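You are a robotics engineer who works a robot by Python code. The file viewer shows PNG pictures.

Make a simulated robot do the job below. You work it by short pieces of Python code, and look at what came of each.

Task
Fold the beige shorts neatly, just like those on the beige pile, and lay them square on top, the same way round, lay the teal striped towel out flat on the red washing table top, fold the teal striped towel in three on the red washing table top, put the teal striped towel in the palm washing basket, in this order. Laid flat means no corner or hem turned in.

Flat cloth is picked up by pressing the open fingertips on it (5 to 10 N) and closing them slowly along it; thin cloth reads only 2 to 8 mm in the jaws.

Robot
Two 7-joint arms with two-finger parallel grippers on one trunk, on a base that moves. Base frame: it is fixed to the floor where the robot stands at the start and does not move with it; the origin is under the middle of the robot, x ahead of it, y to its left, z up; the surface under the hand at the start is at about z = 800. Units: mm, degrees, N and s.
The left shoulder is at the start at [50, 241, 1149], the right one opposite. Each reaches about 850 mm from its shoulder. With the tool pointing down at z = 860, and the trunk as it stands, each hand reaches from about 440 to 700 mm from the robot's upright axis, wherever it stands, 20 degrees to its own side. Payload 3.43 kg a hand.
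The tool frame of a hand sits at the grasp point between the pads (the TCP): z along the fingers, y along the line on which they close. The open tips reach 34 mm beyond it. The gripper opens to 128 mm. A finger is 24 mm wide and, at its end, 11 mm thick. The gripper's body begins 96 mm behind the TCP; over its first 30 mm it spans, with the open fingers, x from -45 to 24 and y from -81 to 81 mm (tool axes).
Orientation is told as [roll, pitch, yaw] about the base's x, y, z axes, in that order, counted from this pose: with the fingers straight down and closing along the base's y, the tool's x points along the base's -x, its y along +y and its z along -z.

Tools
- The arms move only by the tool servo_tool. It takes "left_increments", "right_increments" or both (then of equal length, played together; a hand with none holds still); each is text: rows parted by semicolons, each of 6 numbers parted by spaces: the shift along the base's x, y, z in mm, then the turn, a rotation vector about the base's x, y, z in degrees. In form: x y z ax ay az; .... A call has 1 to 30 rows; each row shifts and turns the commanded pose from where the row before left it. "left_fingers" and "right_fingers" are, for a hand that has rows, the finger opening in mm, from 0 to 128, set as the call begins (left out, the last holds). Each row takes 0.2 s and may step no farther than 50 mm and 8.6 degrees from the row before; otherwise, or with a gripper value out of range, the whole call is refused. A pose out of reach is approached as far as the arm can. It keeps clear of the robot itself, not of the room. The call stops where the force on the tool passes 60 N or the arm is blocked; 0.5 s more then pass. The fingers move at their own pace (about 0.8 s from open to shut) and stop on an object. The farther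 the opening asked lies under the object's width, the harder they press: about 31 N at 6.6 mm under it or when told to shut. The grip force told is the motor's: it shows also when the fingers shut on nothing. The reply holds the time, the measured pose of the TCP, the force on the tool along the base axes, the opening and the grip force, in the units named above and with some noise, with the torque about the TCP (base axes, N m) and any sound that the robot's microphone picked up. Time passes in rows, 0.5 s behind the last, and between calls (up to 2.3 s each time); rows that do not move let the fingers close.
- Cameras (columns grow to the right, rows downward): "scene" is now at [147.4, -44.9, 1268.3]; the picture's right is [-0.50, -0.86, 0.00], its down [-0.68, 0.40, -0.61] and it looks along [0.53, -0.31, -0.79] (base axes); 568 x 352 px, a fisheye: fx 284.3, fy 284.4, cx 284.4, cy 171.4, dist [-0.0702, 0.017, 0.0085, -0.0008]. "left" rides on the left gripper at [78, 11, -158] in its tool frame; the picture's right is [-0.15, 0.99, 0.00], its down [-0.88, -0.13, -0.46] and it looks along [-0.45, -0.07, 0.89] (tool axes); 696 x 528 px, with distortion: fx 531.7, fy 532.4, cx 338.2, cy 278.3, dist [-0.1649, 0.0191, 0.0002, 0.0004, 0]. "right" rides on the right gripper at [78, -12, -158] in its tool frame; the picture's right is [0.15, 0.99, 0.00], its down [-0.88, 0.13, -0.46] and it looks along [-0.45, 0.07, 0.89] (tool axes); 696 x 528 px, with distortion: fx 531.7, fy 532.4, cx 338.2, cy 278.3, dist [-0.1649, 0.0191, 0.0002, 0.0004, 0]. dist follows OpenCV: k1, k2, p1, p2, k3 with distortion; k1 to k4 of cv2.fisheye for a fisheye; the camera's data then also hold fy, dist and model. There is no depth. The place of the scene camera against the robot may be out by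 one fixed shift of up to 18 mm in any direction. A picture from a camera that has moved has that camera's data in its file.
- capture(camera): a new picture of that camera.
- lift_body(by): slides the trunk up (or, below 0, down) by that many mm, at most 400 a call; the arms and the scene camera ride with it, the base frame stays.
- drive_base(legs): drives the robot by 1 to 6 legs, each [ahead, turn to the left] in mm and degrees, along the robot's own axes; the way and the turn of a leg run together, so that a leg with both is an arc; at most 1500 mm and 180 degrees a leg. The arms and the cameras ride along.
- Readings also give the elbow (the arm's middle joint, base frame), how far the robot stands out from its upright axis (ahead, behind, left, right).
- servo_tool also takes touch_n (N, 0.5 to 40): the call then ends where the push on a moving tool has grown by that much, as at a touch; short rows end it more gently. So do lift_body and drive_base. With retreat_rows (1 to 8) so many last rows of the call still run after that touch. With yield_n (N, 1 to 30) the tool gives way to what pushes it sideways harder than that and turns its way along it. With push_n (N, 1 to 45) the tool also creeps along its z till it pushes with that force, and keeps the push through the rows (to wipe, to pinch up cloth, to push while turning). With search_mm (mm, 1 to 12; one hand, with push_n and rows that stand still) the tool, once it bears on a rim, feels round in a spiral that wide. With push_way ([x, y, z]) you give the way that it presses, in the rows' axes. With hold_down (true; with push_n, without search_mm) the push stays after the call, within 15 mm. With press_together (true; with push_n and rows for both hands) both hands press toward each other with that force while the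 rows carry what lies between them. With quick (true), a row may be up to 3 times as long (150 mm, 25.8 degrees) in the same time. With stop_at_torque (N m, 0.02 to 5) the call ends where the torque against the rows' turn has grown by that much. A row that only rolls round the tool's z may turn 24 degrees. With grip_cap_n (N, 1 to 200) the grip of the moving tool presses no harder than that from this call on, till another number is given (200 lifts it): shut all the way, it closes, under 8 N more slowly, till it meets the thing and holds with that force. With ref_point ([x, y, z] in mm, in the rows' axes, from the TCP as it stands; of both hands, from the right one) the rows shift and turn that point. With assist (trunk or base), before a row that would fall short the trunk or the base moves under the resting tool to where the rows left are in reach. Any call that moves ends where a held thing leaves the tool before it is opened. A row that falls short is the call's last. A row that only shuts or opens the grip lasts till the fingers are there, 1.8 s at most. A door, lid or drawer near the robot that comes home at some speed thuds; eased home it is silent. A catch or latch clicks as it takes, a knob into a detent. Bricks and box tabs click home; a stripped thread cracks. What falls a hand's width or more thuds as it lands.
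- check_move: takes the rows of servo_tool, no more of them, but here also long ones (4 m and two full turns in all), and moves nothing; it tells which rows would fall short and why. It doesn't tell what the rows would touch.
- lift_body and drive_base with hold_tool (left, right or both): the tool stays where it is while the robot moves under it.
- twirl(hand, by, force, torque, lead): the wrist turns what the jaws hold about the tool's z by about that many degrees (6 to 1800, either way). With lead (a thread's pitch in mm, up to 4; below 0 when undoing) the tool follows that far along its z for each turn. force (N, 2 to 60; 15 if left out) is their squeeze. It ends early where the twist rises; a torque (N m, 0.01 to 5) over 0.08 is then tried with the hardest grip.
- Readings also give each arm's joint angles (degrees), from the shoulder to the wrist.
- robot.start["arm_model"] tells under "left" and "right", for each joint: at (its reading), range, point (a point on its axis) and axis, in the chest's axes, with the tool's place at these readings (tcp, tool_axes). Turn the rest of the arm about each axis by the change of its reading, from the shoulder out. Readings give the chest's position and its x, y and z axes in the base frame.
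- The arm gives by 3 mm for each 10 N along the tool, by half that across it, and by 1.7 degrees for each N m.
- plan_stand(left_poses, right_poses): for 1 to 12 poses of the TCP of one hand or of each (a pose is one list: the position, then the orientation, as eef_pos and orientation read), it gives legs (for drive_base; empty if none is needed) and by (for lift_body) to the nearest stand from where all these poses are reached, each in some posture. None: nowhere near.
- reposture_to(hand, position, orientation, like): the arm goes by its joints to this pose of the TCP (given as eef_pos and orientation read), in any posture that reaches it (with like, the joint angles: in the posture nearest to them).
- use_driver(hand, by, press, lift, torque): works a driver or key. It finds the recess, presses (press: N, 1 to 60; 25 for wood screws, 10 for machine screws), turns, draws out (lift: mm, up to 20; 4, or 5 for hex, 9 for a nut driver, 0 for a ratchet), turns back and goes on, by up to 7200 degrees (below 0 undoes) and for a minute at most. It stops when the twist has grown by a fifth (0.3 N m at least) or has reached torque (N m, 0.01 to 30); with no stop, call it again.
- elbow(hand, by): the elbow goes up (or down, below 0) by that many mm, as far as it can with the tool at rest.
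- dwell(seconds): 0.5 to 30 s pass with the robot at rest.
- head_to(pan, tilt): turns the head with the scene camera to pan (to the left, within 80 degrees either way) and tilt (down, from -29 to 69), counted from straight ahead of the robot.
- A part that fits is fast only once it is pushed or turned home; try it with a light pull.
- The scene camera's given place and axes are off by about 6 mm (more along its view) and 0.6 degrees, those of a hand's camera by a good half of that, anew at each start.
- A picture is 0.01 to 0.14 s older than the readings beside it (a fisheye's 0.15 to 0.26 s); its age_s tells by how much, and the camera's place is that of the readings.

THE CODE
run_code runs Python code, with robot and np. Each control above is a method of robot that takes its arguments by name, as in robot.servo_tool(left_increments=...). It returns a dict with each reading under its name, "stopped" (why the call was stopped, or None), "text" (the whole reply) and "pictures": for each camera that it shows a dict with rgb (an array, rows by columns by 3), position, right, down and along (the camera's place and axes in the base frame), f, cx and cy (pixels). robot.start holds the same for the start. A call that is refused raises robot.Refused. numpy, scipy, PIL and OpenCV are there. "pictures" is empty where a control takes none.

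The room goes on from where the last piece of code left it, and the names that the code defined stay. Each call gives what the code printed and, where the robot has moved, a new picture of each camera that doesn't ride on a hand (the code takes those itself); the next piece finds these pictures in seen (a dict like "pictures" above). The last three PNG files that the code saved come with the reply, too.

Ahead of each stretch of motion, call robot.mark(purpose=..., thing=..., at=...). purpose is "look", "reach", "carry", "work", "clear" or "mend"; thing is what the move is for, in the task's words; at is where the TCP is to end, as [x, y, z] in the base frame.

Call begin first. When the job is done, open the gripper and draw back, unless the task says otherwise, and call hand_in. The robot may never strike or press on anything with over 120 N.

Request:
begin()

```text
The code runs in /workdir/runs/start0.
time_s: 0.0
left_eef_pos: [369.8, -47.1, 1062.6]
left_orientation: [-0.2, 0.0, 0.0]
left_force: [0.0, 0.0, 0.0]
left_moment: [0.0, 0.0, 0.0]
left_gripper_width: 127.9
left_grip_force: 0.2
left_joint angles: [106.0, 4.8, -80.1, 91.3, 106.5, -100.4, 89.4]
left_elbow: [348.0, 247.0, 1238.0]
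right_eef_pos: [334.0, -383.0, 1152.1]
right_orientation: [0.0, 0.1, 0.0]
right_force: [0.0, 0.0, 0.0]
right_moment: [0.0, 0.0, 0.0]
right_gripper_width: 127.9
right_grip_force: 0.1
right_joint angles: [0.4, 121.3, 24.2, 106.4, -52.3, 101.3, -152.9]
right_elbow: [67.0, -502.0, 1318.0]
trunk travel left (down, up): [-321.0, 81.0]
robot x, y, heading: [-2.6, -5.9, -0.0]
stands out: [420.0, 280.0, 300.0, 580.0]
chest position: [0.0, -0.0, 1149.3]
chest axes: [[1.0, 0.0, 0.0], [0.0, 1.0, 0.0], [0.0, 0.0, 1.0]]
head pan, tilt: [-30.2, 52.3]
at 0 s; pictures: scene
```

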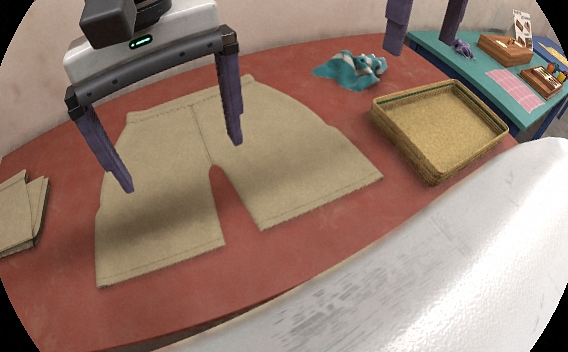

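```python
import cv2, json
from PIL import Image
print(robot.start.keys())
for k,v in robot.start.items():
    if k not in('pictures','text'): print(k, v)
def save(p,name,s=1):
    im=Image.fromarray(p['rgb'])
    if s!=1: im=im.resize((int(im.width*s),int(im.height*s)),Image.LANCZOS)
    im.save(name)
P={}
for c in ['scene','left','right']:
    r=robot.capture(camera=c)
    p=r['pictures'][c]; P[c]=p
    print({k:v for k,v in p.items() if k!='rgb'})
    save(p,c+'.png',2.5 if c=='scene' else 1.3)
```

```text
dict_keys(['stopped', 'text', 'time_s', 'left_eef_pos', 'left_orientation', 'left_force', 'left_moment', 'left_gripper_width', 'left_grip_force', 'left_joint angles', 'left_elbow', 'right_eef_pos', 'right_orientation', 'right_force', 'right_moment', 'right_gripper_width', 'right_grip_force', 'right_joint angles', 'right_elbow', 'trunk travel left (down, up)', 'robot x, y, heading', 'stands out', 'chest position', 'chest axes', 'head pan, tilt', 'pictures', 'arm_model'])
stopped None
time_s 0.0
left_eef_pos [369.8, -47.1, 1062.6]
left_orientation [-0.2, 0.0, 0.0]
left_force [0.0, 0.0, 0.0]
left_moment [0.0, 0.0, 0.0]
left_gripper_width 127.9
left_grip_force 0.2
left_joint angles [106.0, 4.8, -80.1, 91.3, 106.5, -100.4, 89.4]
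left_elbow [348.0, 247.0, 1238.0]
right_eef_pos [334.0, -383.0, 1152.1]
right_orientation [0.0, 0.1, 0.0]
right_force [0.0, 0.0, 0.0]
right_moment [0.0, 0.0, 0.0]
right_gripper_width 127.9
right_grip_force 0.1
right_joint angles [0.4, 121.3, 24.2, 106.4, -52.3, 101.3, -152.9]
right_elbow [67.0, -502.0, 1318.0]
trunk travel left (down, up) [-321.0, 81.0]
robot x, y, heading [-2.6, -5.9, -0.0]
stands out [420.0, 280.0, 300.0, 580.0]
chest position [0.0, -0.0, 1149.3]
chest axes [[1.0, 0.0, 0.0], [0.0, 1.0, 0.0], [0.0, 0.0, 1.0]]
head pan, tilt [-30.2, 52.3]
arm_model {'left': {'at': [106.01, 4.77, -80.05, 91.25, 106.46, -100.37, 89.37], 'range': [[-66.0, 170.0], [-23.0, 147.0], [-147.0, 147.0], [2.0, 144.0], [-164.0, 164.0], [-115.0, 115.0], [-172.0, 172.0]], 'point': [[50.0, 176.8, 0.0], [50.0, 241.2, 0.0], [139.1, 248.9, 25.6], [347.6, 247.3, 89.0], [367.7, 154.1, 112.1], [369.8, -46.4, 149.3], [369.8, -46.6, 94.3]], 'axis': [[0.0, -1.0, 0.0], [-0.2758, 0.0, 0.9612], [-0.9579, -0.0831, -0.2748], [0.2854, -0.1722, -0.9428], [-0.0101, 0.9831, -0.1826], [-0.9999, -0.0103, -0.0002], [-0.0003, 0.0027, 1.0]], 'slides': [False, False, False, False, False, False, False], 'tcp': [369.8, -47.1, -86.7], 'tool_axes': [[-1.0, 0.0007, -0.0003], [0.0007, 1.0, -0.0027], [0.0003, -0.0027, -1.0]]}, 'right': {'at': [0.41, 121.34, 24.2, 106.44, -52.29, 101.29, -152.92], 'range': [[-66.0, 170.0], [-23.0, 147.0], [-147.0, 147.0], [2.0, 144.0], [-164.0, 164.0], [-115.0, 115.0], [-172.0, 172.0]], 'point': [[50.0, -176.7, 0.0], [50.0, -241.1, 0.0], [49.7, -320.6, 48.4], [67.1, -501.6, 168.4], [156.0, -474.0, 199.1], [334.2, -383.0, 238.8], [334.1, -383.0, 183.8]], 'axis': [[0.0, -1.0, 0.0], [-1.0, 0.0, -0.0071], [-0.0037, -0.8541, 0.5201], [-0.4154, 0.4744, 0.7761], [0.8735, 0.4462, 0.1948], [-0.4549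, 0.8905, 0.0003], [-0.0009, -0.0002, -1.0]], 'slides': [False, False, False, False, False, False, False], 'tcp': [334.0, -383.0, 2.8], 'tool_axes': [[-1.0, 0.0003, 0.0009], [0.0003, 1.0, -0.0002], [-0.0009, -0.0002, -1.0]]}}
{'position': array([ 147.4,  -44.9, 1268.3]), 'right': array([-0.5025, -0.8646,  0.    ]), 'down': array([-0.6838,  0.3975, -0.6119]), 'along': array([ 0.529 , -0.3075, -0.7909]), 'f': 284.3, 'cx': 284.4, 'cy': 171.4, 'fy': 284.4, 'dist': array([-0.0702,  0.017 ,  0.0085, -0.0008]), 'model': 'fisheye', 'age_s': 0.195}
{'position': array([ 291.5,  -35.9, 1221.5]), 'right': array([ 0.1481,  0.9889, -0.0025]), 'down': array([ 0.8801, -0.1307,  0.4563]), 'along': array([ 0.451 , -0.0698, -0.8898]), 'f': 531.7, 'cx': 338.2, 'cy': 278.3, 'fy': 532.4, 'dist': array([-0.1649,  0.0191,  0.0002,  0.0004,  0.    ]), 'model': 'radial', 'age_s': 0.026}
{'position': array([ 256.9, -393.5, 1310.2]), 'right': array([-1.449e-01,  9.895e-01,  1.000e-04]), 'down': array([0.8811, 0.129 , 0.4549]), 'along': array([ 0.4501,  0.066 , -0.8906]), 'f': 531.7, 'cx': 338.2, 'cy': 278.3, 'fy': 532.4, 'dist': array([-0.1649,  0.0191,  0.0002,  0.0004,  0.    ]), 'model': 'radial', 'age_s': 0.028}
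at 0 s; pictures: scene.png, left.png, right.png
```

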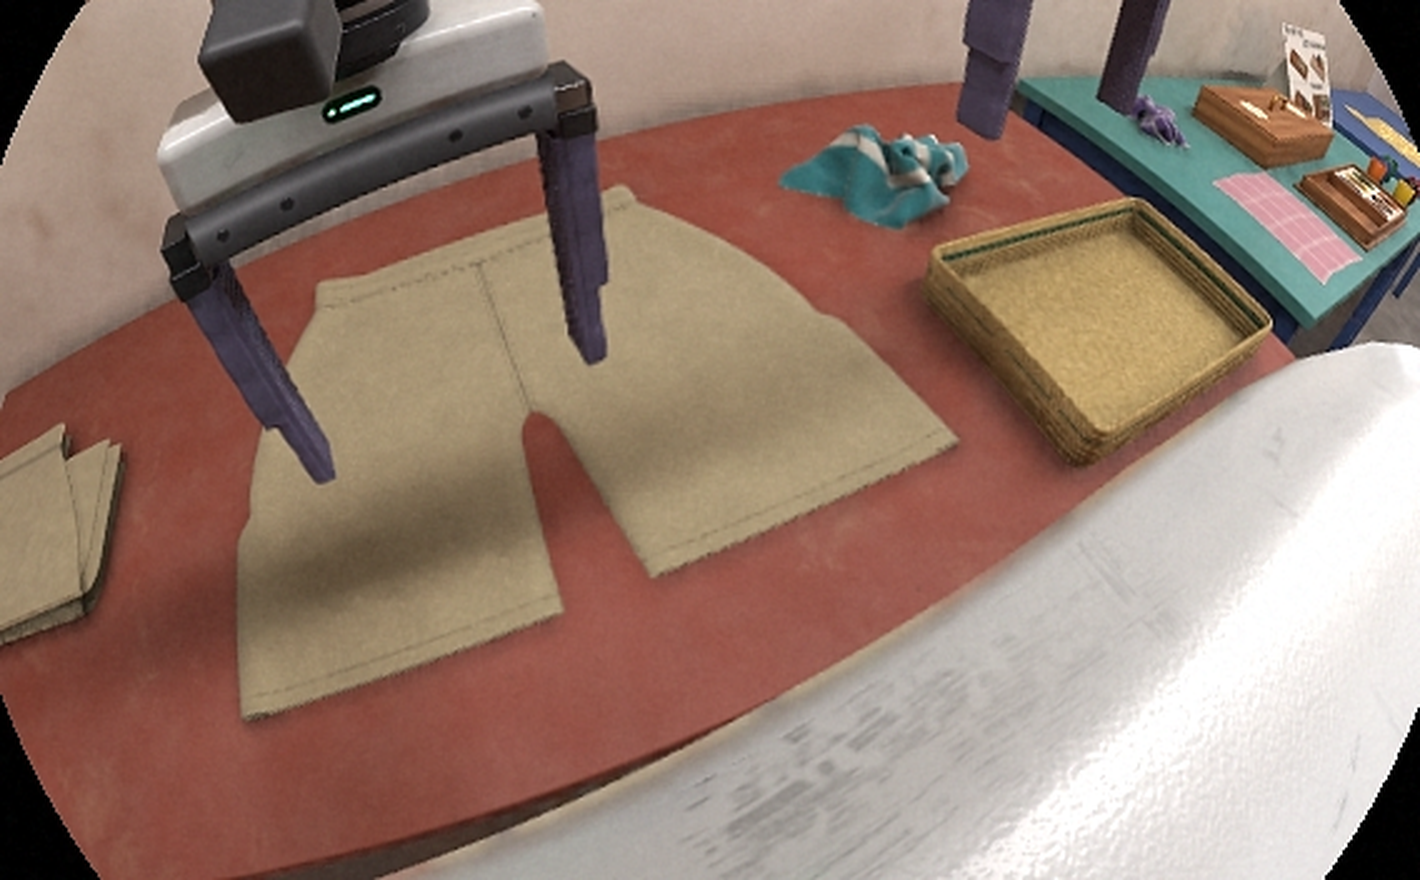

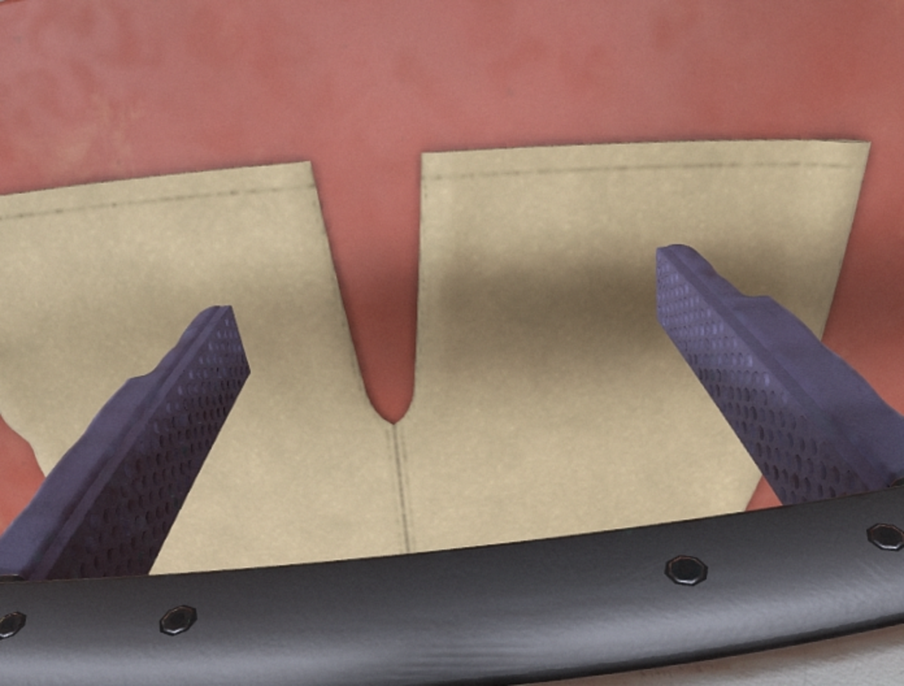

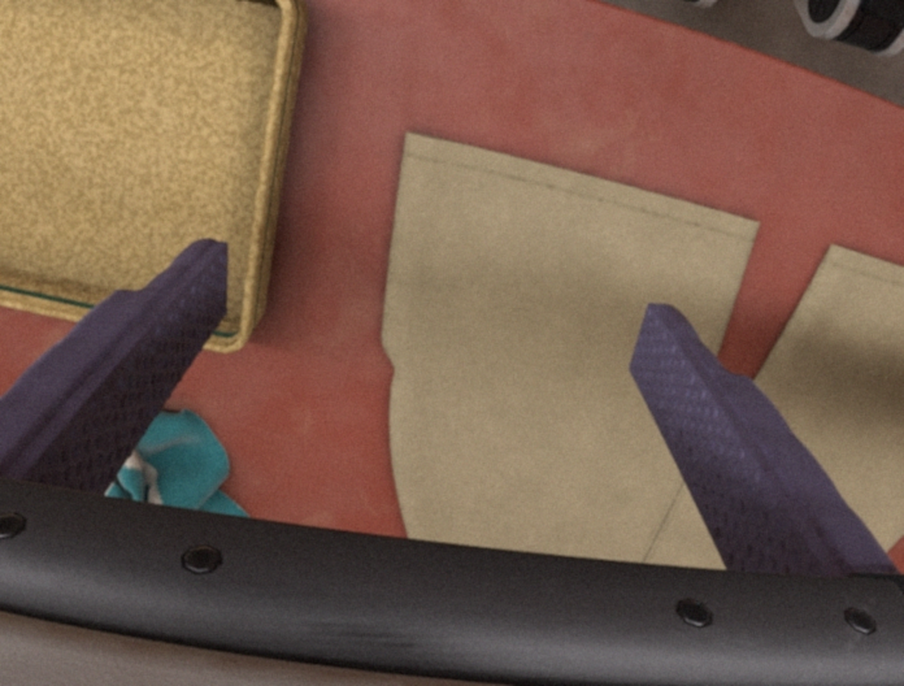

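```python
def proj(p,X):
    X=np.asarray(X,float); sh=X.shape[:-1]; X=X.reshape(-1,3)-p['position']
    x=X@p['right']; y=X@p['down']; z=X@p['along']; d=p['dist']
    if p['model']=='fisheye':
        r=np.hypot(x,y)+1e-9; th=np.arctan2(r,z)
        td=th*(1+d[0]*th**2+d[1]*th**4+d[2]*th**6+d[3]*th**8)
        u=p['f']*td*x/r+p['cx']; v=p['fy']*td*y/r+p['cy']
        bad=th>1.35
    else:
        zz=np.maximum(z,1e-6); a=x/zz; b=y/zz; r2=a*a+b*b
        k=1+d[0]*r2+d[1]*r2**2+d[4]*r2**3
        u=p['f']*(a*k+2*d[2]*a*b+d[3]*(r2+2*a*a))+p['cx']; v=p['fy']*(b*k+d[2]*(r2+2*b*b)+2*d[3]*a*b)+p['cy']
        bad=(z<=0)|(r2>1.5)
    u[bad]=-1e4; v[bad]=-1e4
    return np.stack([u,v],-1).reshape(sh+(2,))
def ray(p,u,v):
    K=np.array([[p['f'],0,p['cx']],[0,p['fy'],p['cy']],[0,0,1.]])
    pt=np.array([[[u,v]]],float)
    if p['model']=='fisheye': q=cv2.fisheye.undistortPoints(pt,K,np.array(p['dist'],float))[0,0]
    else: q=cv2.undistortPointsIter(pt,K,np.array(p['dist'],float),None,None,(3,50,1e-9))[0,0]
    d=q[0]*p['right']+q[1]*p['down']+p['along']
    return d/np.linalg.norm(d)
def px2w(p,u,v,z=800,s=1):
    d=ray(p,(u+.5)/s-.5,(v+.5)/s-.5); t=(z-p['position'][2])/d[2]
    return np.round(p['position']+t*d,1)
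def tri(ps,uvs):
    A=np.zeros((3,3));b=np.zeros(3); L=[]
    for p,uv in zip(ps,uvs):
        d=ray(p,*uv); M=np.eye(3)-np.outer(d,d); A+=M; b+=M@p['position']; L.append((M,p['position']))
    X=np.linalg.solve(A,b)
    return np.round(X,1),[round(float(np.linalg.norm(M@(X-o))),1) for M,o in L]
def top(p,name=None,xr=(150,850),yr=(-850,750),z=800,s=1.0,grid=50,marks=(),gain=1):
    # picture up = +x, picture left = +y
    xs=np.arange(xr[1],xr[0],-1/s); ys=np.arange(yr[1],yr[0],-1/s)
    Y,X=np.meshgrid(ys,xs); uv=proj(p,np.stack([X,Y,np.full_like(X,z)],-1)).astype(np.float32)
    im=cv2.remap(np.ascontiguousarray(p['rgb']),uv[...,0],uv[...,1],cv2.INTER_CUBIC)
    if gain!=1: im=np.clip(im.astype(float)*gain,0,255).astype(np.uint8)
    raw=im.copy()
    if grid:
        ov=im.copy()
        for x in range(int(np.ceil(xr[0]/grid)*grid),int(xr[1])+1,grid):
            r=int(round((xr[1]-x)*s)); cv2.line(ov,(0,r),(im.shape[1],r),(255,255,255),1)
        for y in range(int(np.ceil(yr[0]/grid)*grid),int(yr[1])+1,grid):
            c=int(round((yr[1]-y)*s)); cv2.line(ov,(c,0),(c,im.shape[0]),(255,255,255),1)
        im=cv2.addWeighted(ov,.22,im,.78,0)
        st=grid if grid*s>=45 else grid*2
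        for x in range(int(np.ceil(xr[0]/st)*st),int(xr[1])+1,st):
            cv2.putText(im,str(x),(2,int((xr[1]-x)*s)+4),0,.42,(255,255,0),1,cv2.LINE_AA)
        for y in range(int(np.ceil(yr[0]/st)*st),int(yr[1])+1,st):
            cv2.putText(im,str(y),(int((yr[1]-y)*s)-16,12),0,.42,(255,255,0),1,cv2.LINE_AA)
    for m in marks:
        cv2.drawMarker(im,(int((yr[1]-m[1])*s),int((xr[1]-m[0])*s)),(0,0,255),cv2.MARKER_CROSS,12,1)
    if name: Image.fromarray(im).save(name)
    return raw
def cap(c):
    return robot.capture(camera=c)['pictures'][c]
S0=P['scene']
top(S0,'t0.png',s=0.9,yr=(-950,650),xr=(100,900))
robot.mark(purpose='look',thing='beige pile',at=[369.8,-47.1,1062.6])
r=robot.head_to(pan=35,tilt=52)
S1=cap('scene'); save(S1,'s1.png',2.5)
top(S1,'t1.png',s=1.0,yr=(-400,1000),xr=(100,900))
print(r['text'])
```

```text
time_s: 1.8
left_eef_pos: [369.8, -47.1, 1062.6]
left_orientation: [-0.2, 0.0, 0.0]
left_force: [0.0, 0.0, 0.0]
left_moment: [0.01, 0.01, 0.01]
left_gripper_width: 127.9
left_grip_force: 0.1
left_joint angles: [106.0, 4.8, -80.1, 91.3, 106.5, -100.4, 89.4]
left_elbow: [348.0, 247.0, 1238.0]
right_eef_pos: [333.9, -383.0, 1152.1]
right_orientation: [0.0, 0.1, 0.0]
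right_force: [0.0, -0.2, 0.1]
right_moment: [0.03, 0.0, 0.01]
right_gripper_width: 127.9
right_grip_force: 0.1
right_joint angles: [0.4, 121.3, 24.2, 106.4, -52.3, 101.3, -152.9]
right_elbow: [67.0, -502.0, 1318.0]
trunk travel left (down, up): [-321.0, 81.0]
robot x, y, heading: [-2.6, -5.9, -0.0]
stands out: [420.0, 280.0, 300.0, 580.0]
chest position: [0.0, -0.0, 1149.3]
chest axes: [[1.0, 0.0, 0.0], [0.0, 1.0, 0.0], [0.0, 0.0, 1.0]]
head pan, tilt: [35.0, 51.9]
at 2 s; pictures: scene, t0.png, s1.png, t1.png
```

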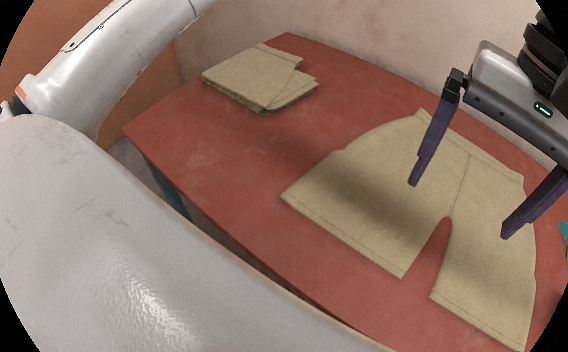

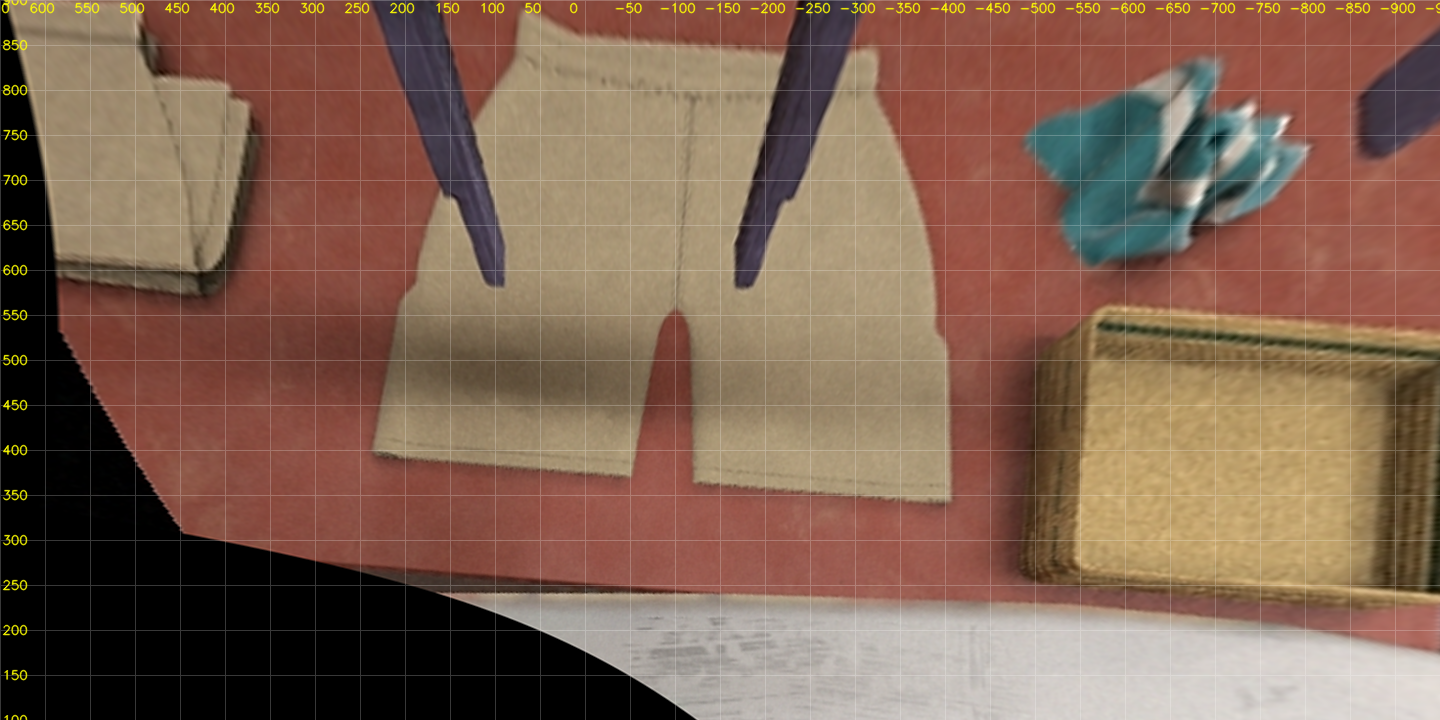

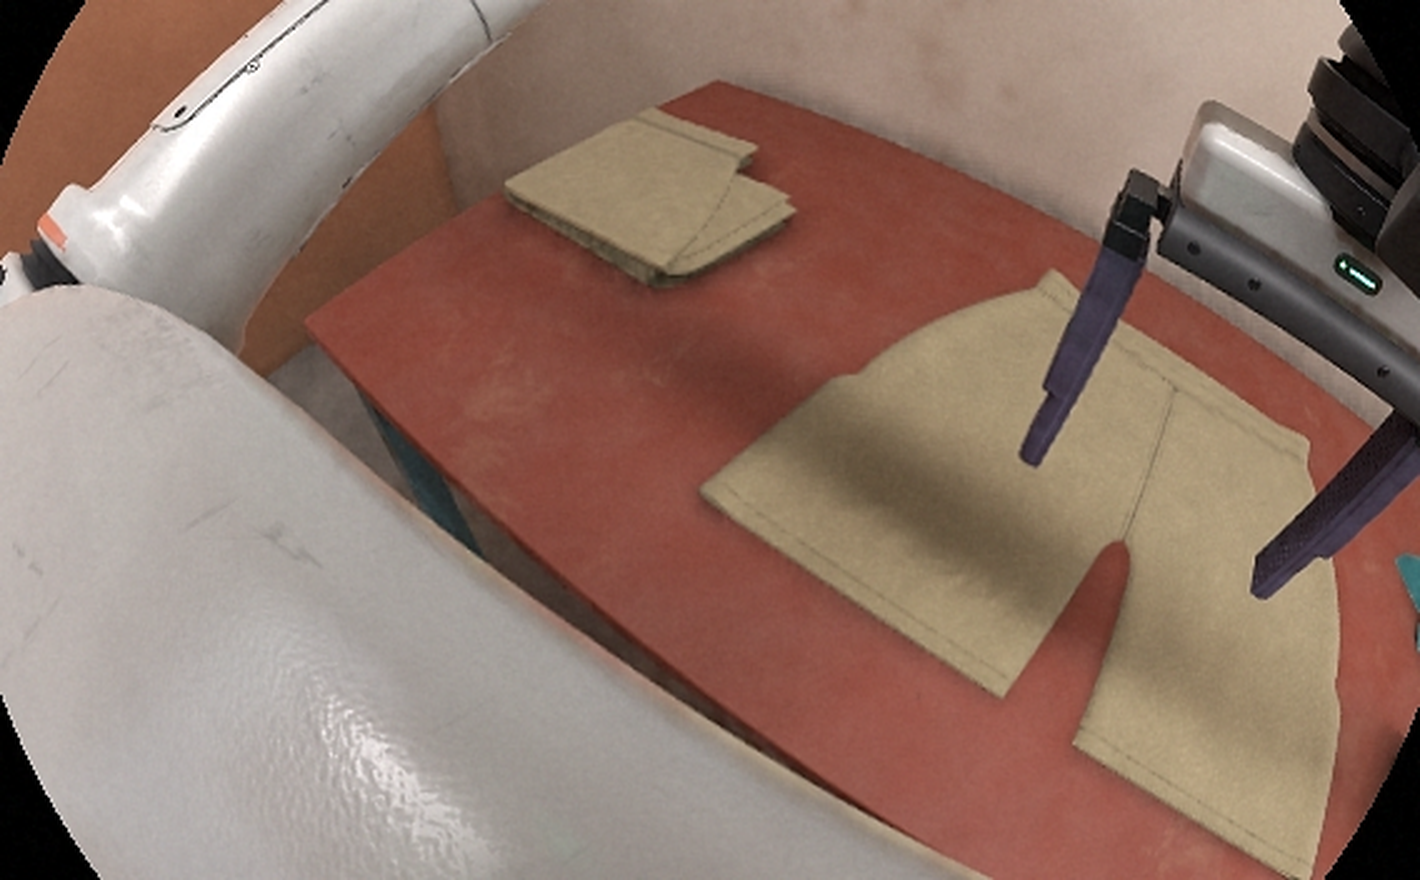

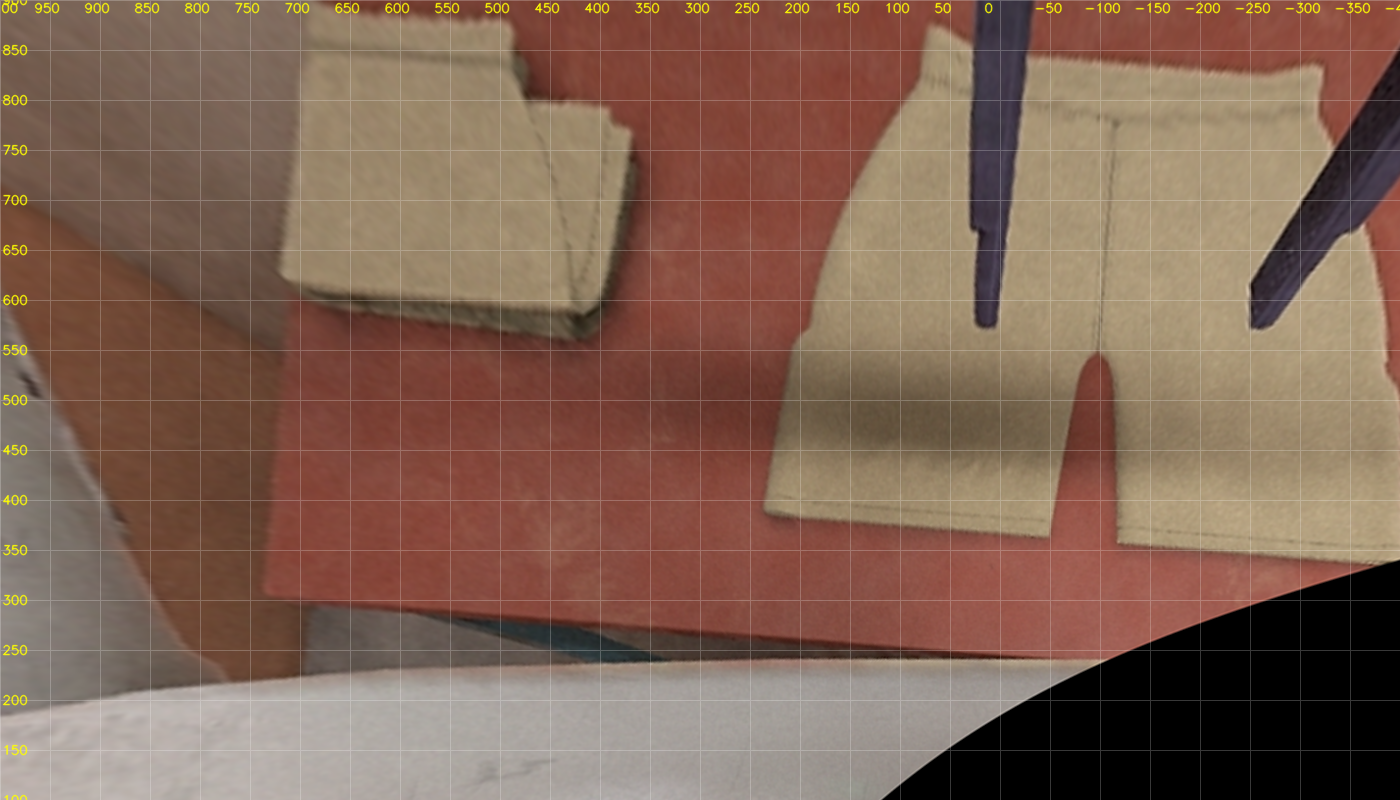

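```python
def avgcap(c,n=6):
    ps=[cap(c) for _ in range(n)]
    p=dict(ps[-1]); p['rgb']=np.mean([q['rgb'].astype(float) for q in ps],0).round().astype(np.uint8); return p
S1=avgcap('scene',10)
def crop(p,box,name,s):
    im=Image.fromarray(p['rgb']).crop(box); im=im.resize((int(im.width*s),int(im.height*s)),Image.BICUBIC); im.save(name)
crop(S1,(190,25,335,125),'c.png',9)
top(S1,'t1.png',s=2.5,yr=(300,760),xr=(500,950),z=825)
L0=avgcap('left',3); R0=avgcap('right',3)
def u(a,s): return ((a[0]+.5)/s-.5,(a[1]+.5)/s-.5)
print(tri([L0,R0,S1,S0],[u((311,162),1.3),u((759,222),1.3),u((1075,743),2.5),u((653,577),2.5)]))
print(tri([L0,R0],[u((311,162),1.3),u((759,222),1.3)]))
print(tri([L0,R0],[u((422,153),1.3),u((832,245),1.3)]))
for p,a,s in [(L0,(311,162),1.3),(R0,(759,222),1.3),(S1,(1075,743),2.5),(S0,(653,577),2.5),(L0,(422,153),1.3),(R0,(832,245),1.3),(S1,(1003,697),2.5),(S0,(564,609),2.5),(L0,(870,142),1.3),(S1,(700,489),2.5),(S0,(245,719),2.5),(R0,(407,132),1.3),(S0,(958,439),2.5)]:
    print(px2w(p,*a,z=800,s=s))
```

```text
(array([ 360.5, -123.3,  797.5]), [3.7, 3.2, 2.8, 4.8])
(array([ 358. , -126.2,  799.7]), [0.8, 0.8])
(array([363.5, -58.5, 802.2]), [0.2, 0.2])
[ 358.7 -126.2  800. ]
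[ 357.1 -126.4  800. ]
[ 359.1 -119.4  800. ]
[ 364.3 -121.3  800. ]
[364.  -58.7 800. ]
[363.8 -57.1 800. ]
[364.6 -49.1 800. ]
[372.3 -52.  800. ]
[389.7 225.6 800. ]
[390.4 235.7 800. ]
[396.3 233.4 800. ]
[ 334.4 -406.   800. ]
[ 344.2 -406.1  800. ]
at 2 s; pictures: c.png, t1.png
```

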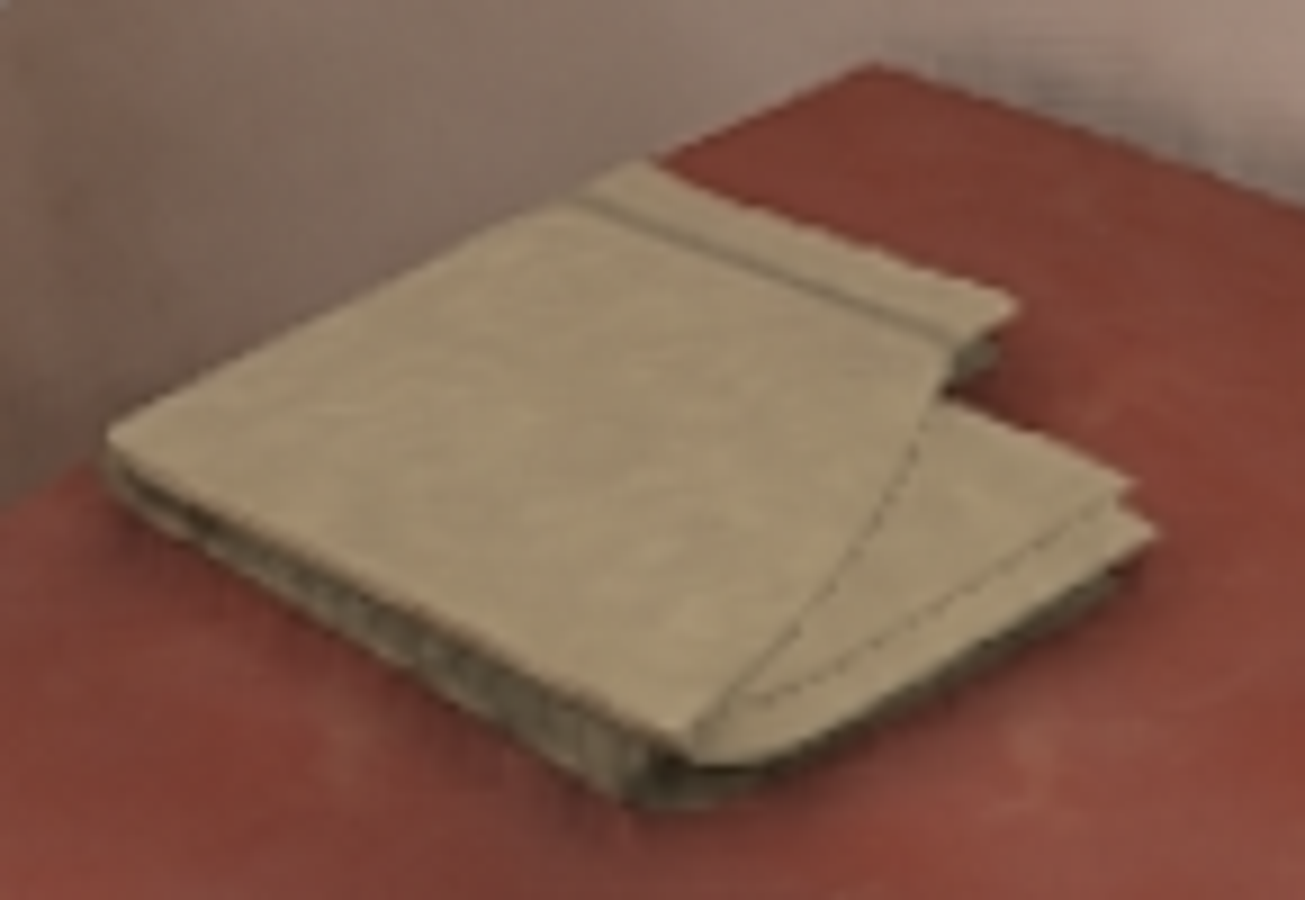

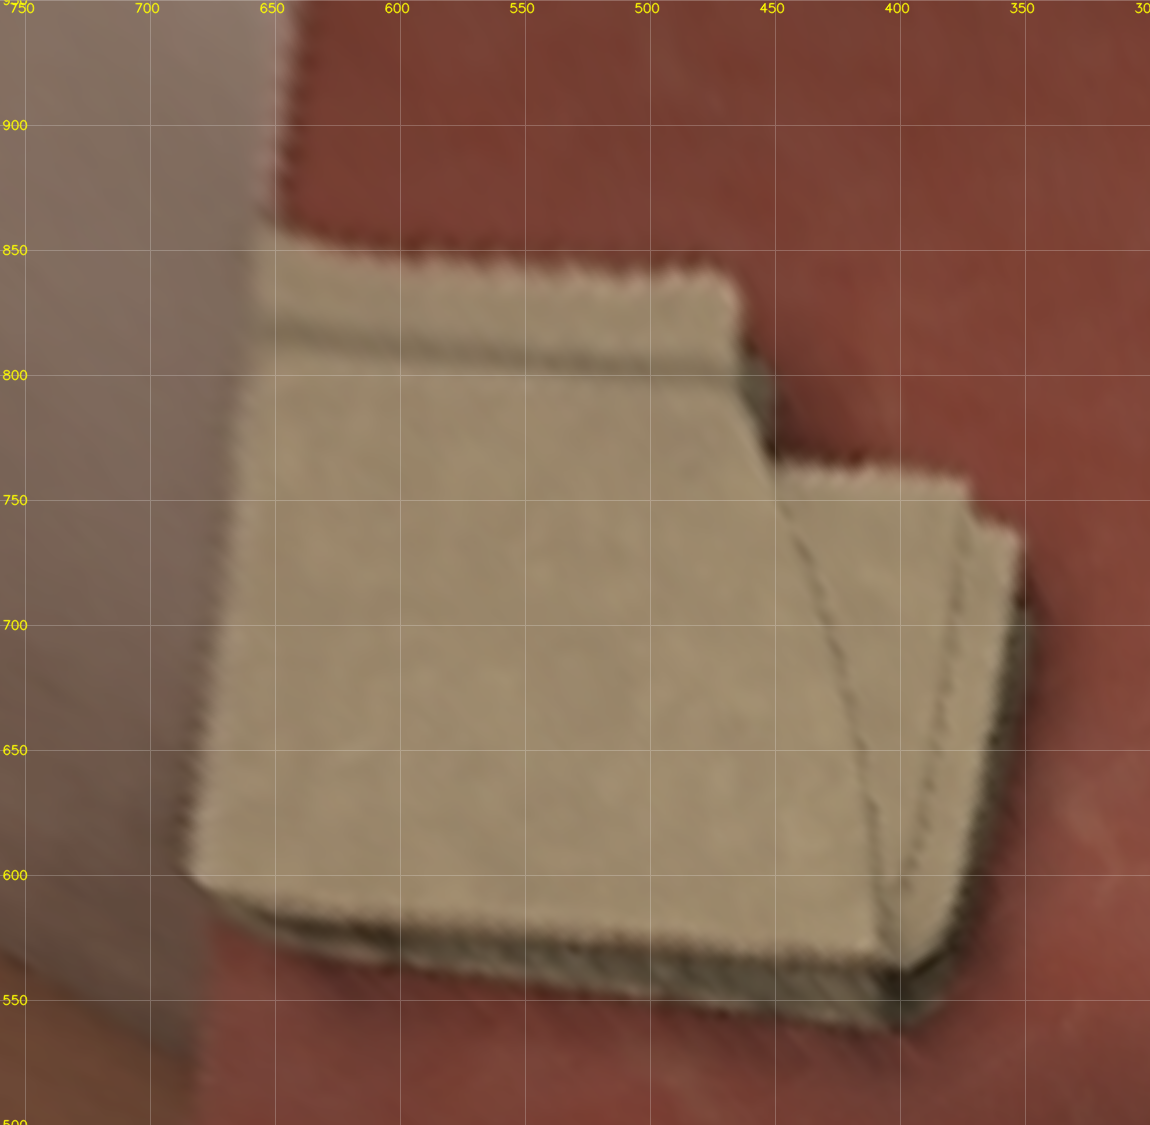

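```python
print(px2w(R0,850,30,z=100,s=1.3),px2w(R0,850,50,z=0,s=1.3),px2w(R0,700,5,z=100,s=1.3))
def ps(l=None,r=None):
    kw={}
    if l: kw['left_poses']=l
    if r: kw['right_poses']=r
    try:
        o=robot.plan_stand(**kw); print(o['text'] if isinstance(o,dict) else o); return o
    except Exception as e: print('ERR',e)
o=ps(l=[[845,40,834,0,0,0]])
print(o)
ps(l=[[845,40,834,0,0,0]],r=[[400,190,834,0,0,0]])
ps(l=[[590,650,867,0,0,0]],r=[[570,420,867,0,0,0]])
ps(l=[[950,40,834,0,0,0]])
ps(l=[[1000,40,834,0,0,0]])
top(S0,'t0.png',s=0.7,yr=(-1300,650),xr=(100,1200))
top(S1,'t1.png',s=0.8,yr=(-500,1000),xr=(100,1200))
```

```text
[127.1 305.8 100. ] [152.1 374.9   0. ] [151.6  25.6 100. ]
legs: [[0.0, 45.0], [106.1, 0.0], [0.0, -135.0]]
by: -200.0
{'stopped': None, 'text': 'legs: [[0.0, 45.0], [106.1, 0.0], [0.0, -135.0]]\nby: -200.0', 'legs': [[0.0, 45.0], [106.1, 0.0], [0.0, -135.0]], 'by': -200.0, 'pictures': {}}
legs: None
by: None
legs: [[0.0, 80.5], [456.2, 0.0], [0.0, -80.5]]
by: 0.0
legs: None
by: None
legs: None
by: None
at 2 s; pictures: scene, t0.png, t1.png
```

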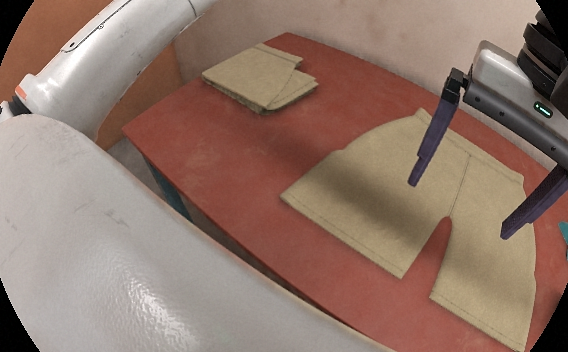

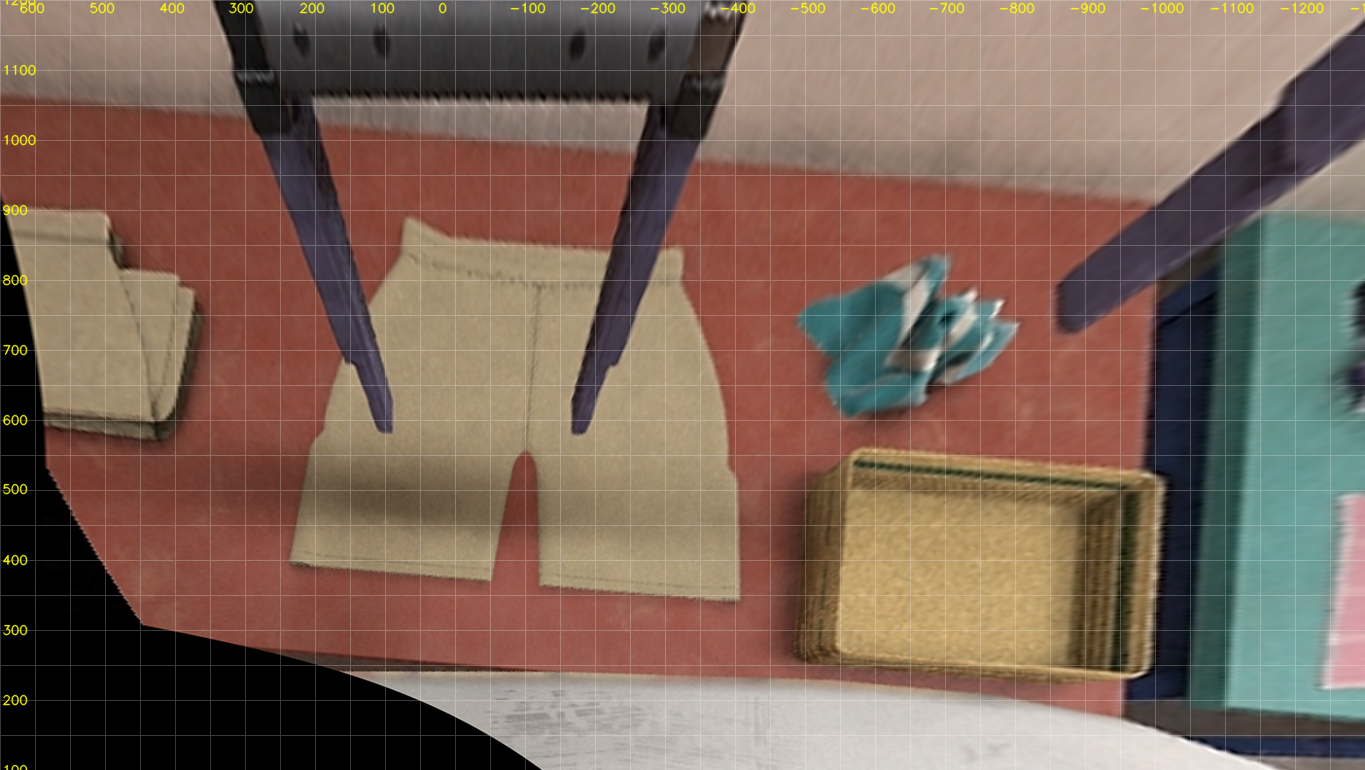

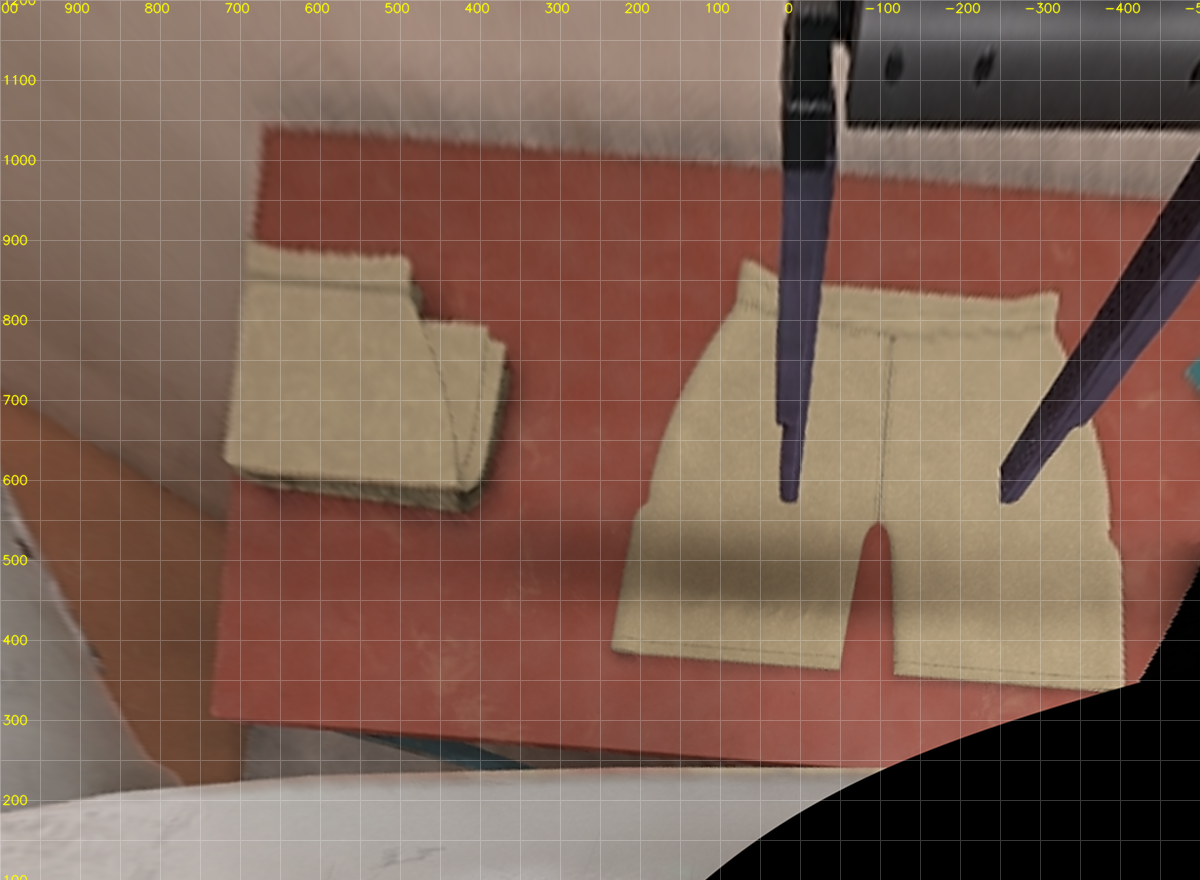

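```python
from scipy.spatial.transform import Rotation as Rot, Slerp
from scipy.optimize import least_squares
AM=robot.start['arm_model']
R00=np.array([[-1,0,0],[0,1,0],[0,0,-1.]])  # columns = tool axes
def ori2R(o): return Rot.from_euler('xyz',o,degrees=True).as_matrix()@R00
def R2ori(R): return Rot.from_matrix(R@R00.T).as_euler('xyz',degrees=True)
def Rz(a): return Rot.from_euler('z',a,degrees=True).as_matrix()
def Ry(a): return Rot.from_euler('y',a,degrees=True).as_matrix()
def Rx(a): return Rot.from_euler('x',a,degrees=True).as_matrix()
def tool(yaw=0,tilt=0,roll=0):
    # tilt>0: fingers point toward the yaw direction (about the closing axis); roll>0: fingers point to the left of it
    return Rz(yaw)@Ry(-tilt)@Rx(roll)@R00
def rod(a,t):
    K=np.array([[0,-a[2],a[1]],[a[2],0,-a[0]],[-a[1],a[0],0]]); return np.eye(3)+np.sin(t)*K+(1-np.cos(t))*K@K
for h in AM:
    AM[h]['P']=np.array(AM[h]['point']); A=np.array(AM[h]['axis']); AM[h]['A']=A/np.linalg.norm(A,axis=1)[:,None]
def fk(h,q):
    m=AM[h]; R=np.eye(3); t=np.zeros(3); pts=[]
    for i in range(7):
        pts.append(R@m['P'][i]+t)
        Ri=rod(m['A'][i],np.radians(q[i]-m['at'][i])); ti=m['P'][i]-Ri@m['P'][i]
        t=R@ti+t; R=R@Ri
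    return R@np.array(m['tcp'])+t, R@np.array(m['tool_axes']).T, np.array(pts)
def ik(h,p,R,q0,w=0.02,marg=3):
    rg=np.array(AM[h]['range']); lo=rg[:,0]+marg; hi=rg[:,1]-marg
    q0=np.clip(q0,lo+.01,hi-.01)
    def f(q):
        pp,RR,_=fk(h,q)
        return np.r_[pp-p,300*Rot.from_matrix(RR@R.T).as_rotvec(),w*(q-q0)]
    s=least_squares(f,q0,bounds=(lo,hi),max_nfev=60)
    return s.x,np.linalg.norm(s.fun[:6])
def w2r(p,R,b):  # b=(x,y,heading,chest z) -> chest frame
    M=Rz(-b[2]); return M@(np.array(p,float)-np.array([b[0],b[1],b[3]])), M@R
ST=robot.start
def emul(b,L=None,Rr=None,st=None,n=6):
    # tests poses for a stand b by check_move from the present state
    st=st or ST; kw={}
    ch=np.array(st['chest position']); hd=st['robot x, y, heading'][2]
    for h,T in (('left',L),('right',Rr)):
        if T is None: continue
        p0=np.array(st[h+'_eef_pos']); R0_=ori2R(st[h+'_orientation']); rows=[]
        for (p,R) in T:
            p,R=w2r(p,R,b); p=Rz(hd)@p+ch; R=Rz(hd)@R
            rows.append(np.r_[p-p0,Rot.from_matrix(R@R0_.T).as_rotvec(degrees=True)]); p0,R0_=p,R
        kw[h+'_increments']='; '.join(' '.join('%.2f'%x for x in r) for r in rows)
    o=robot.check_move(**kw); return o['text']
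for h in AM:
    p,R,pts=fk(h,AM[h]['at']); print(h,np.linalg.norm(pts[3]-pts[1]),np.linalg.norm(pts[5]-pts[3]),np.linalg.norm(p-pts[5]))
    best=0
    for q4 in range(2,40,2):
        q=list(AM[h]['at']); q[3]=q4; _,_,pts=fk(h,q); best=max(best,np.linalg.norm(pts[5]-pts[1]))
    print(best)
def tcpfor(tip,R,d=34): return np.array(tip,float)-d*R[:,2]
for b,yl,tl,yr,tr in [((85,-350,62,1100),35,25,35,30),((85,-300,55,1100),30,20,30,30),((85,-400,68,1100),40,30,40,35)]:
    RL=tool(yl,tl); RR=tool(yr,tr)
    print(b,emul(b,[(tcpfor((420,190,805),RL),RL)],[(tcpfor((825,45,805),RR),RR)]))
for b,yl,tl,yr,tr in [((85,-350,15,1100),0,0,15,35),((85,-300,10,1100),0,0,10,35),((85,-400,15,1100),0,0,15,35),((85,-400,15,1100),30,0,35,40)]:
    RL=tool(yl,tl); RR=tool(yr,tr)
    print(b,emul(b,[(tcpfor((370,-380,815),RL),RL)],[(tcpfor((795,-305,815),RR),RR)]))
```

```text
left 310.68307002474404 300.6470023133442 236.00103813330992
611.3244342717012
right 310.66255004425625 300.6069360477233 236.0000847457475
611.26422738579
(85, -350, 62, 1100) right hand would fall short: row 1 (row 1: joint 1, 2 at its end (1 is at the shoulder); short by 16.0 mm and 1.0 degrees; another posture of the arm reaches the last pose; with assist the robot looks for a place from which the rows are in reach)
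(85, -300, 55, 1100) right hand would fall short: row 1 (row 1: joint 1, 2 at its end (1 is at the shoulder); short by 29.0 mm and 2.0 degrees; another posture of the arm reaches the last pose; with assist the robot looks for a place from which the rows are in reach)
(85, -400, 68, 1100) right hand would fall short: row 1 (row 1: joint 1, 2 at its end (1 is at the shoulder); short by 4.0 mm and 0.0 degrees; another posture of the arm reaches the last pose; with assist the robot looks for a place from which the rows are in reach)
(85, -350, 15, 1100) right hand would fall short: row 1 (row 1: joint 1, 2 at its end (1 is at the shoulder); short by 100.0 mm and 7.0 degrees; another posture of the arm reaches the last pose; with assist the robot looks for a place from which the rows are in reach)
(85, -300, 10, 1100) right hand would fall short: row 1 (row 1: joint 1, 2 at its end (1 is at the shoulder); short by 110.0 mm and 7.0 degrees; another posture of the arm reaches the last pose; with assist the robot looks for a place from which the rows are in reach)
(85, -400, 15, 1100) right hand would fall short: row 1 (row 1: joint 1, 2 at its end (1 is at the shoulder); short by 148.0 mm and 10.0 degrees; another posture of the arm reaches the last pose; with assist the robot looks for a place from which the rows are in reach)
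(85, -400, 15, 1100) right hand would fall short: row 1 (row 1: joint 1, 2 at its end (1 is at the shoulder); short by 107.0 mm and 9.0 degrees; another posture of the arm reaches the last pose; with assist the robot looks for a place from which the rows are in reach)
at 2 s; pictures: scene
```

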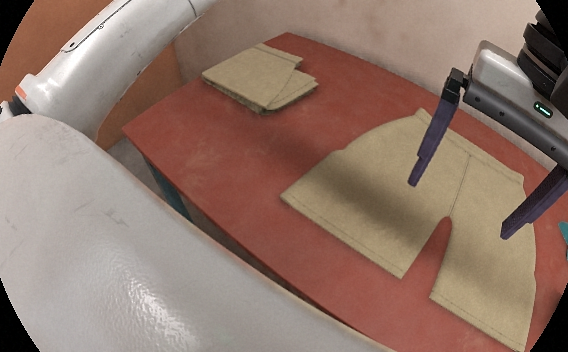

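```python
def segd(a,b,c,d,n=12):
    t=np.linspace(0,1,n)[:,None]; A=a+(b-a)*t; B=c+(d-c)*t
    return np.min(np.linalg.norm(A[:,None]-B[None],axis=2))
def caps(h,q):
    p,R,pts=fk(h,q); cam=p+R@np.array([78,11 if h=='left' else -12,-158])
    g=p-110*R[:,2]
    return [(pts[1],pts[3],55),(pts[3],pts[5],48),(pts[5],g,45),(g-R[:,1]*62,g+R[:,1]*62,32),(cam,cam,35),(g,p+34*R[:,2],20)]
def clear(ql,qr):
    return min(segd(a,b,c,d)-r1-r2 for a,b,r1 in caps('left',ql) for c,d,r2 in caps('right',qr))
def sweep(h,p,R,seeds=None):
    out=[]
    for j1 in (20,50,80,110):
      for j2 in (10,45):
        for j3 in (-70,-20,20,70):
          for j5,j6 in ((0,-50),(90,-70),(-90,70),(0,50),(90,70),(-90,-70)):
            q,e=ik(h,p,R,np.array([j1,j2,j3,60,j5,j6,0.]),w=0.005)
            if e<2: out.append(q)
    return out
b=(85,-350,62,1100)
RR=tool(35,30); p,R=w2r(tcpfor((825,45,805),RR),RR,b)
import time; t=time.time()
sol=sweep('right',p,R); print(len(sol),time.time()-t)
for q in sol[::max(1,len(sol)//25)]: print(q.round(),fk('right',q)[2][3].round())
```

```text
187 12.656795263290405
[ 57.  33. -27.  57.  28. -79.  28.] [ 283. -401. -129.]
[ 59.  35. -32.  57.  31. -78.  30.] [ 281. -409. -122.]
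[ 59.   2.  35.  57. -28. -79.  -5.] [ 325. -263. -143.]
[ 65.  -4.  51.  57. -42. -74. -12.] [ 337. -234. -119.]
[ 54.  24.  -9.  57.  13. -82.  19.] [ 291. -366. -150.]
[ 54.  20.  -1.  57.   5. -83.  15.] [ 297. -348. -156.]
[ 54.  25. -10.  57.  14. -82.  20.] [ 291. -369. -149.]
[  82.   45.  -87.   57. -114.   62. -135.] [ 280. -448.  -32.]
[ 55.  29. -18.  57.  21. -81.  24.] [ 287. -385. -141.]
[ 60.   2.  36.  57. -29. -79.  -5.] [ 326. -261. -142.]
[ 61.  37. -38.  57.  36. -76.  33.] [ 280. -418. -111.]
[ 62.  38. -42.  57.  39. -75.  34.] [ 279. -423. -105.]
[ 54.  18.   3.  57.   2. -83.  13.] [ 299. -339. -158.]
[ 57.   6.  26.  57. -20. -81.  -0.] [ 318. -282. -152.]
[ 54.  21.  -3.  57.   7. -83.  16.] [ 295. -353. -155.]
[ 56.  30. -21.  57.  23. -81.  25.] [ 285. -391. -137.]
[ 95.  -8. 115.  57. -95. -45. -25.] [ 359. -215.   20.]
[ 73.  44. -69.  57.  55. -68.  41.] [ 277. -443.  -62.]
[ 103.   40. -132.   57.   95.  -45.   48.] [ 294. -429.   42.]
[ 60.   1.  37.  57. -30. -79.  -6.] [ 327. -258. -140.]
[ 64.  40. -47.  57.  42. -74.  36.] [ 278. -428.  -97.]
[ 65.  40. -50.  57.  44. -73.  36.] [ 278. -431.  -93.]
[  78.   45.  -79.   57. -119.   65. -137.] [ 278. -447.  -45.]
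[  97.   -7.  119.   57. -100.  -43.  -25.] [ 358. -220.   30.]
[  98.   42. -122.   57.   87.  -50.   49.] [ 289. -437.   25.]
[ 59.   2.  34.  57. -27. -79.  -4.] [ 324. -265. -144.]
[ 54.  24.  -7.  57.  11. -83.  18.] [ 292. -363. -152.]
at 2 s; pictures: none, as the robot has not moved
```

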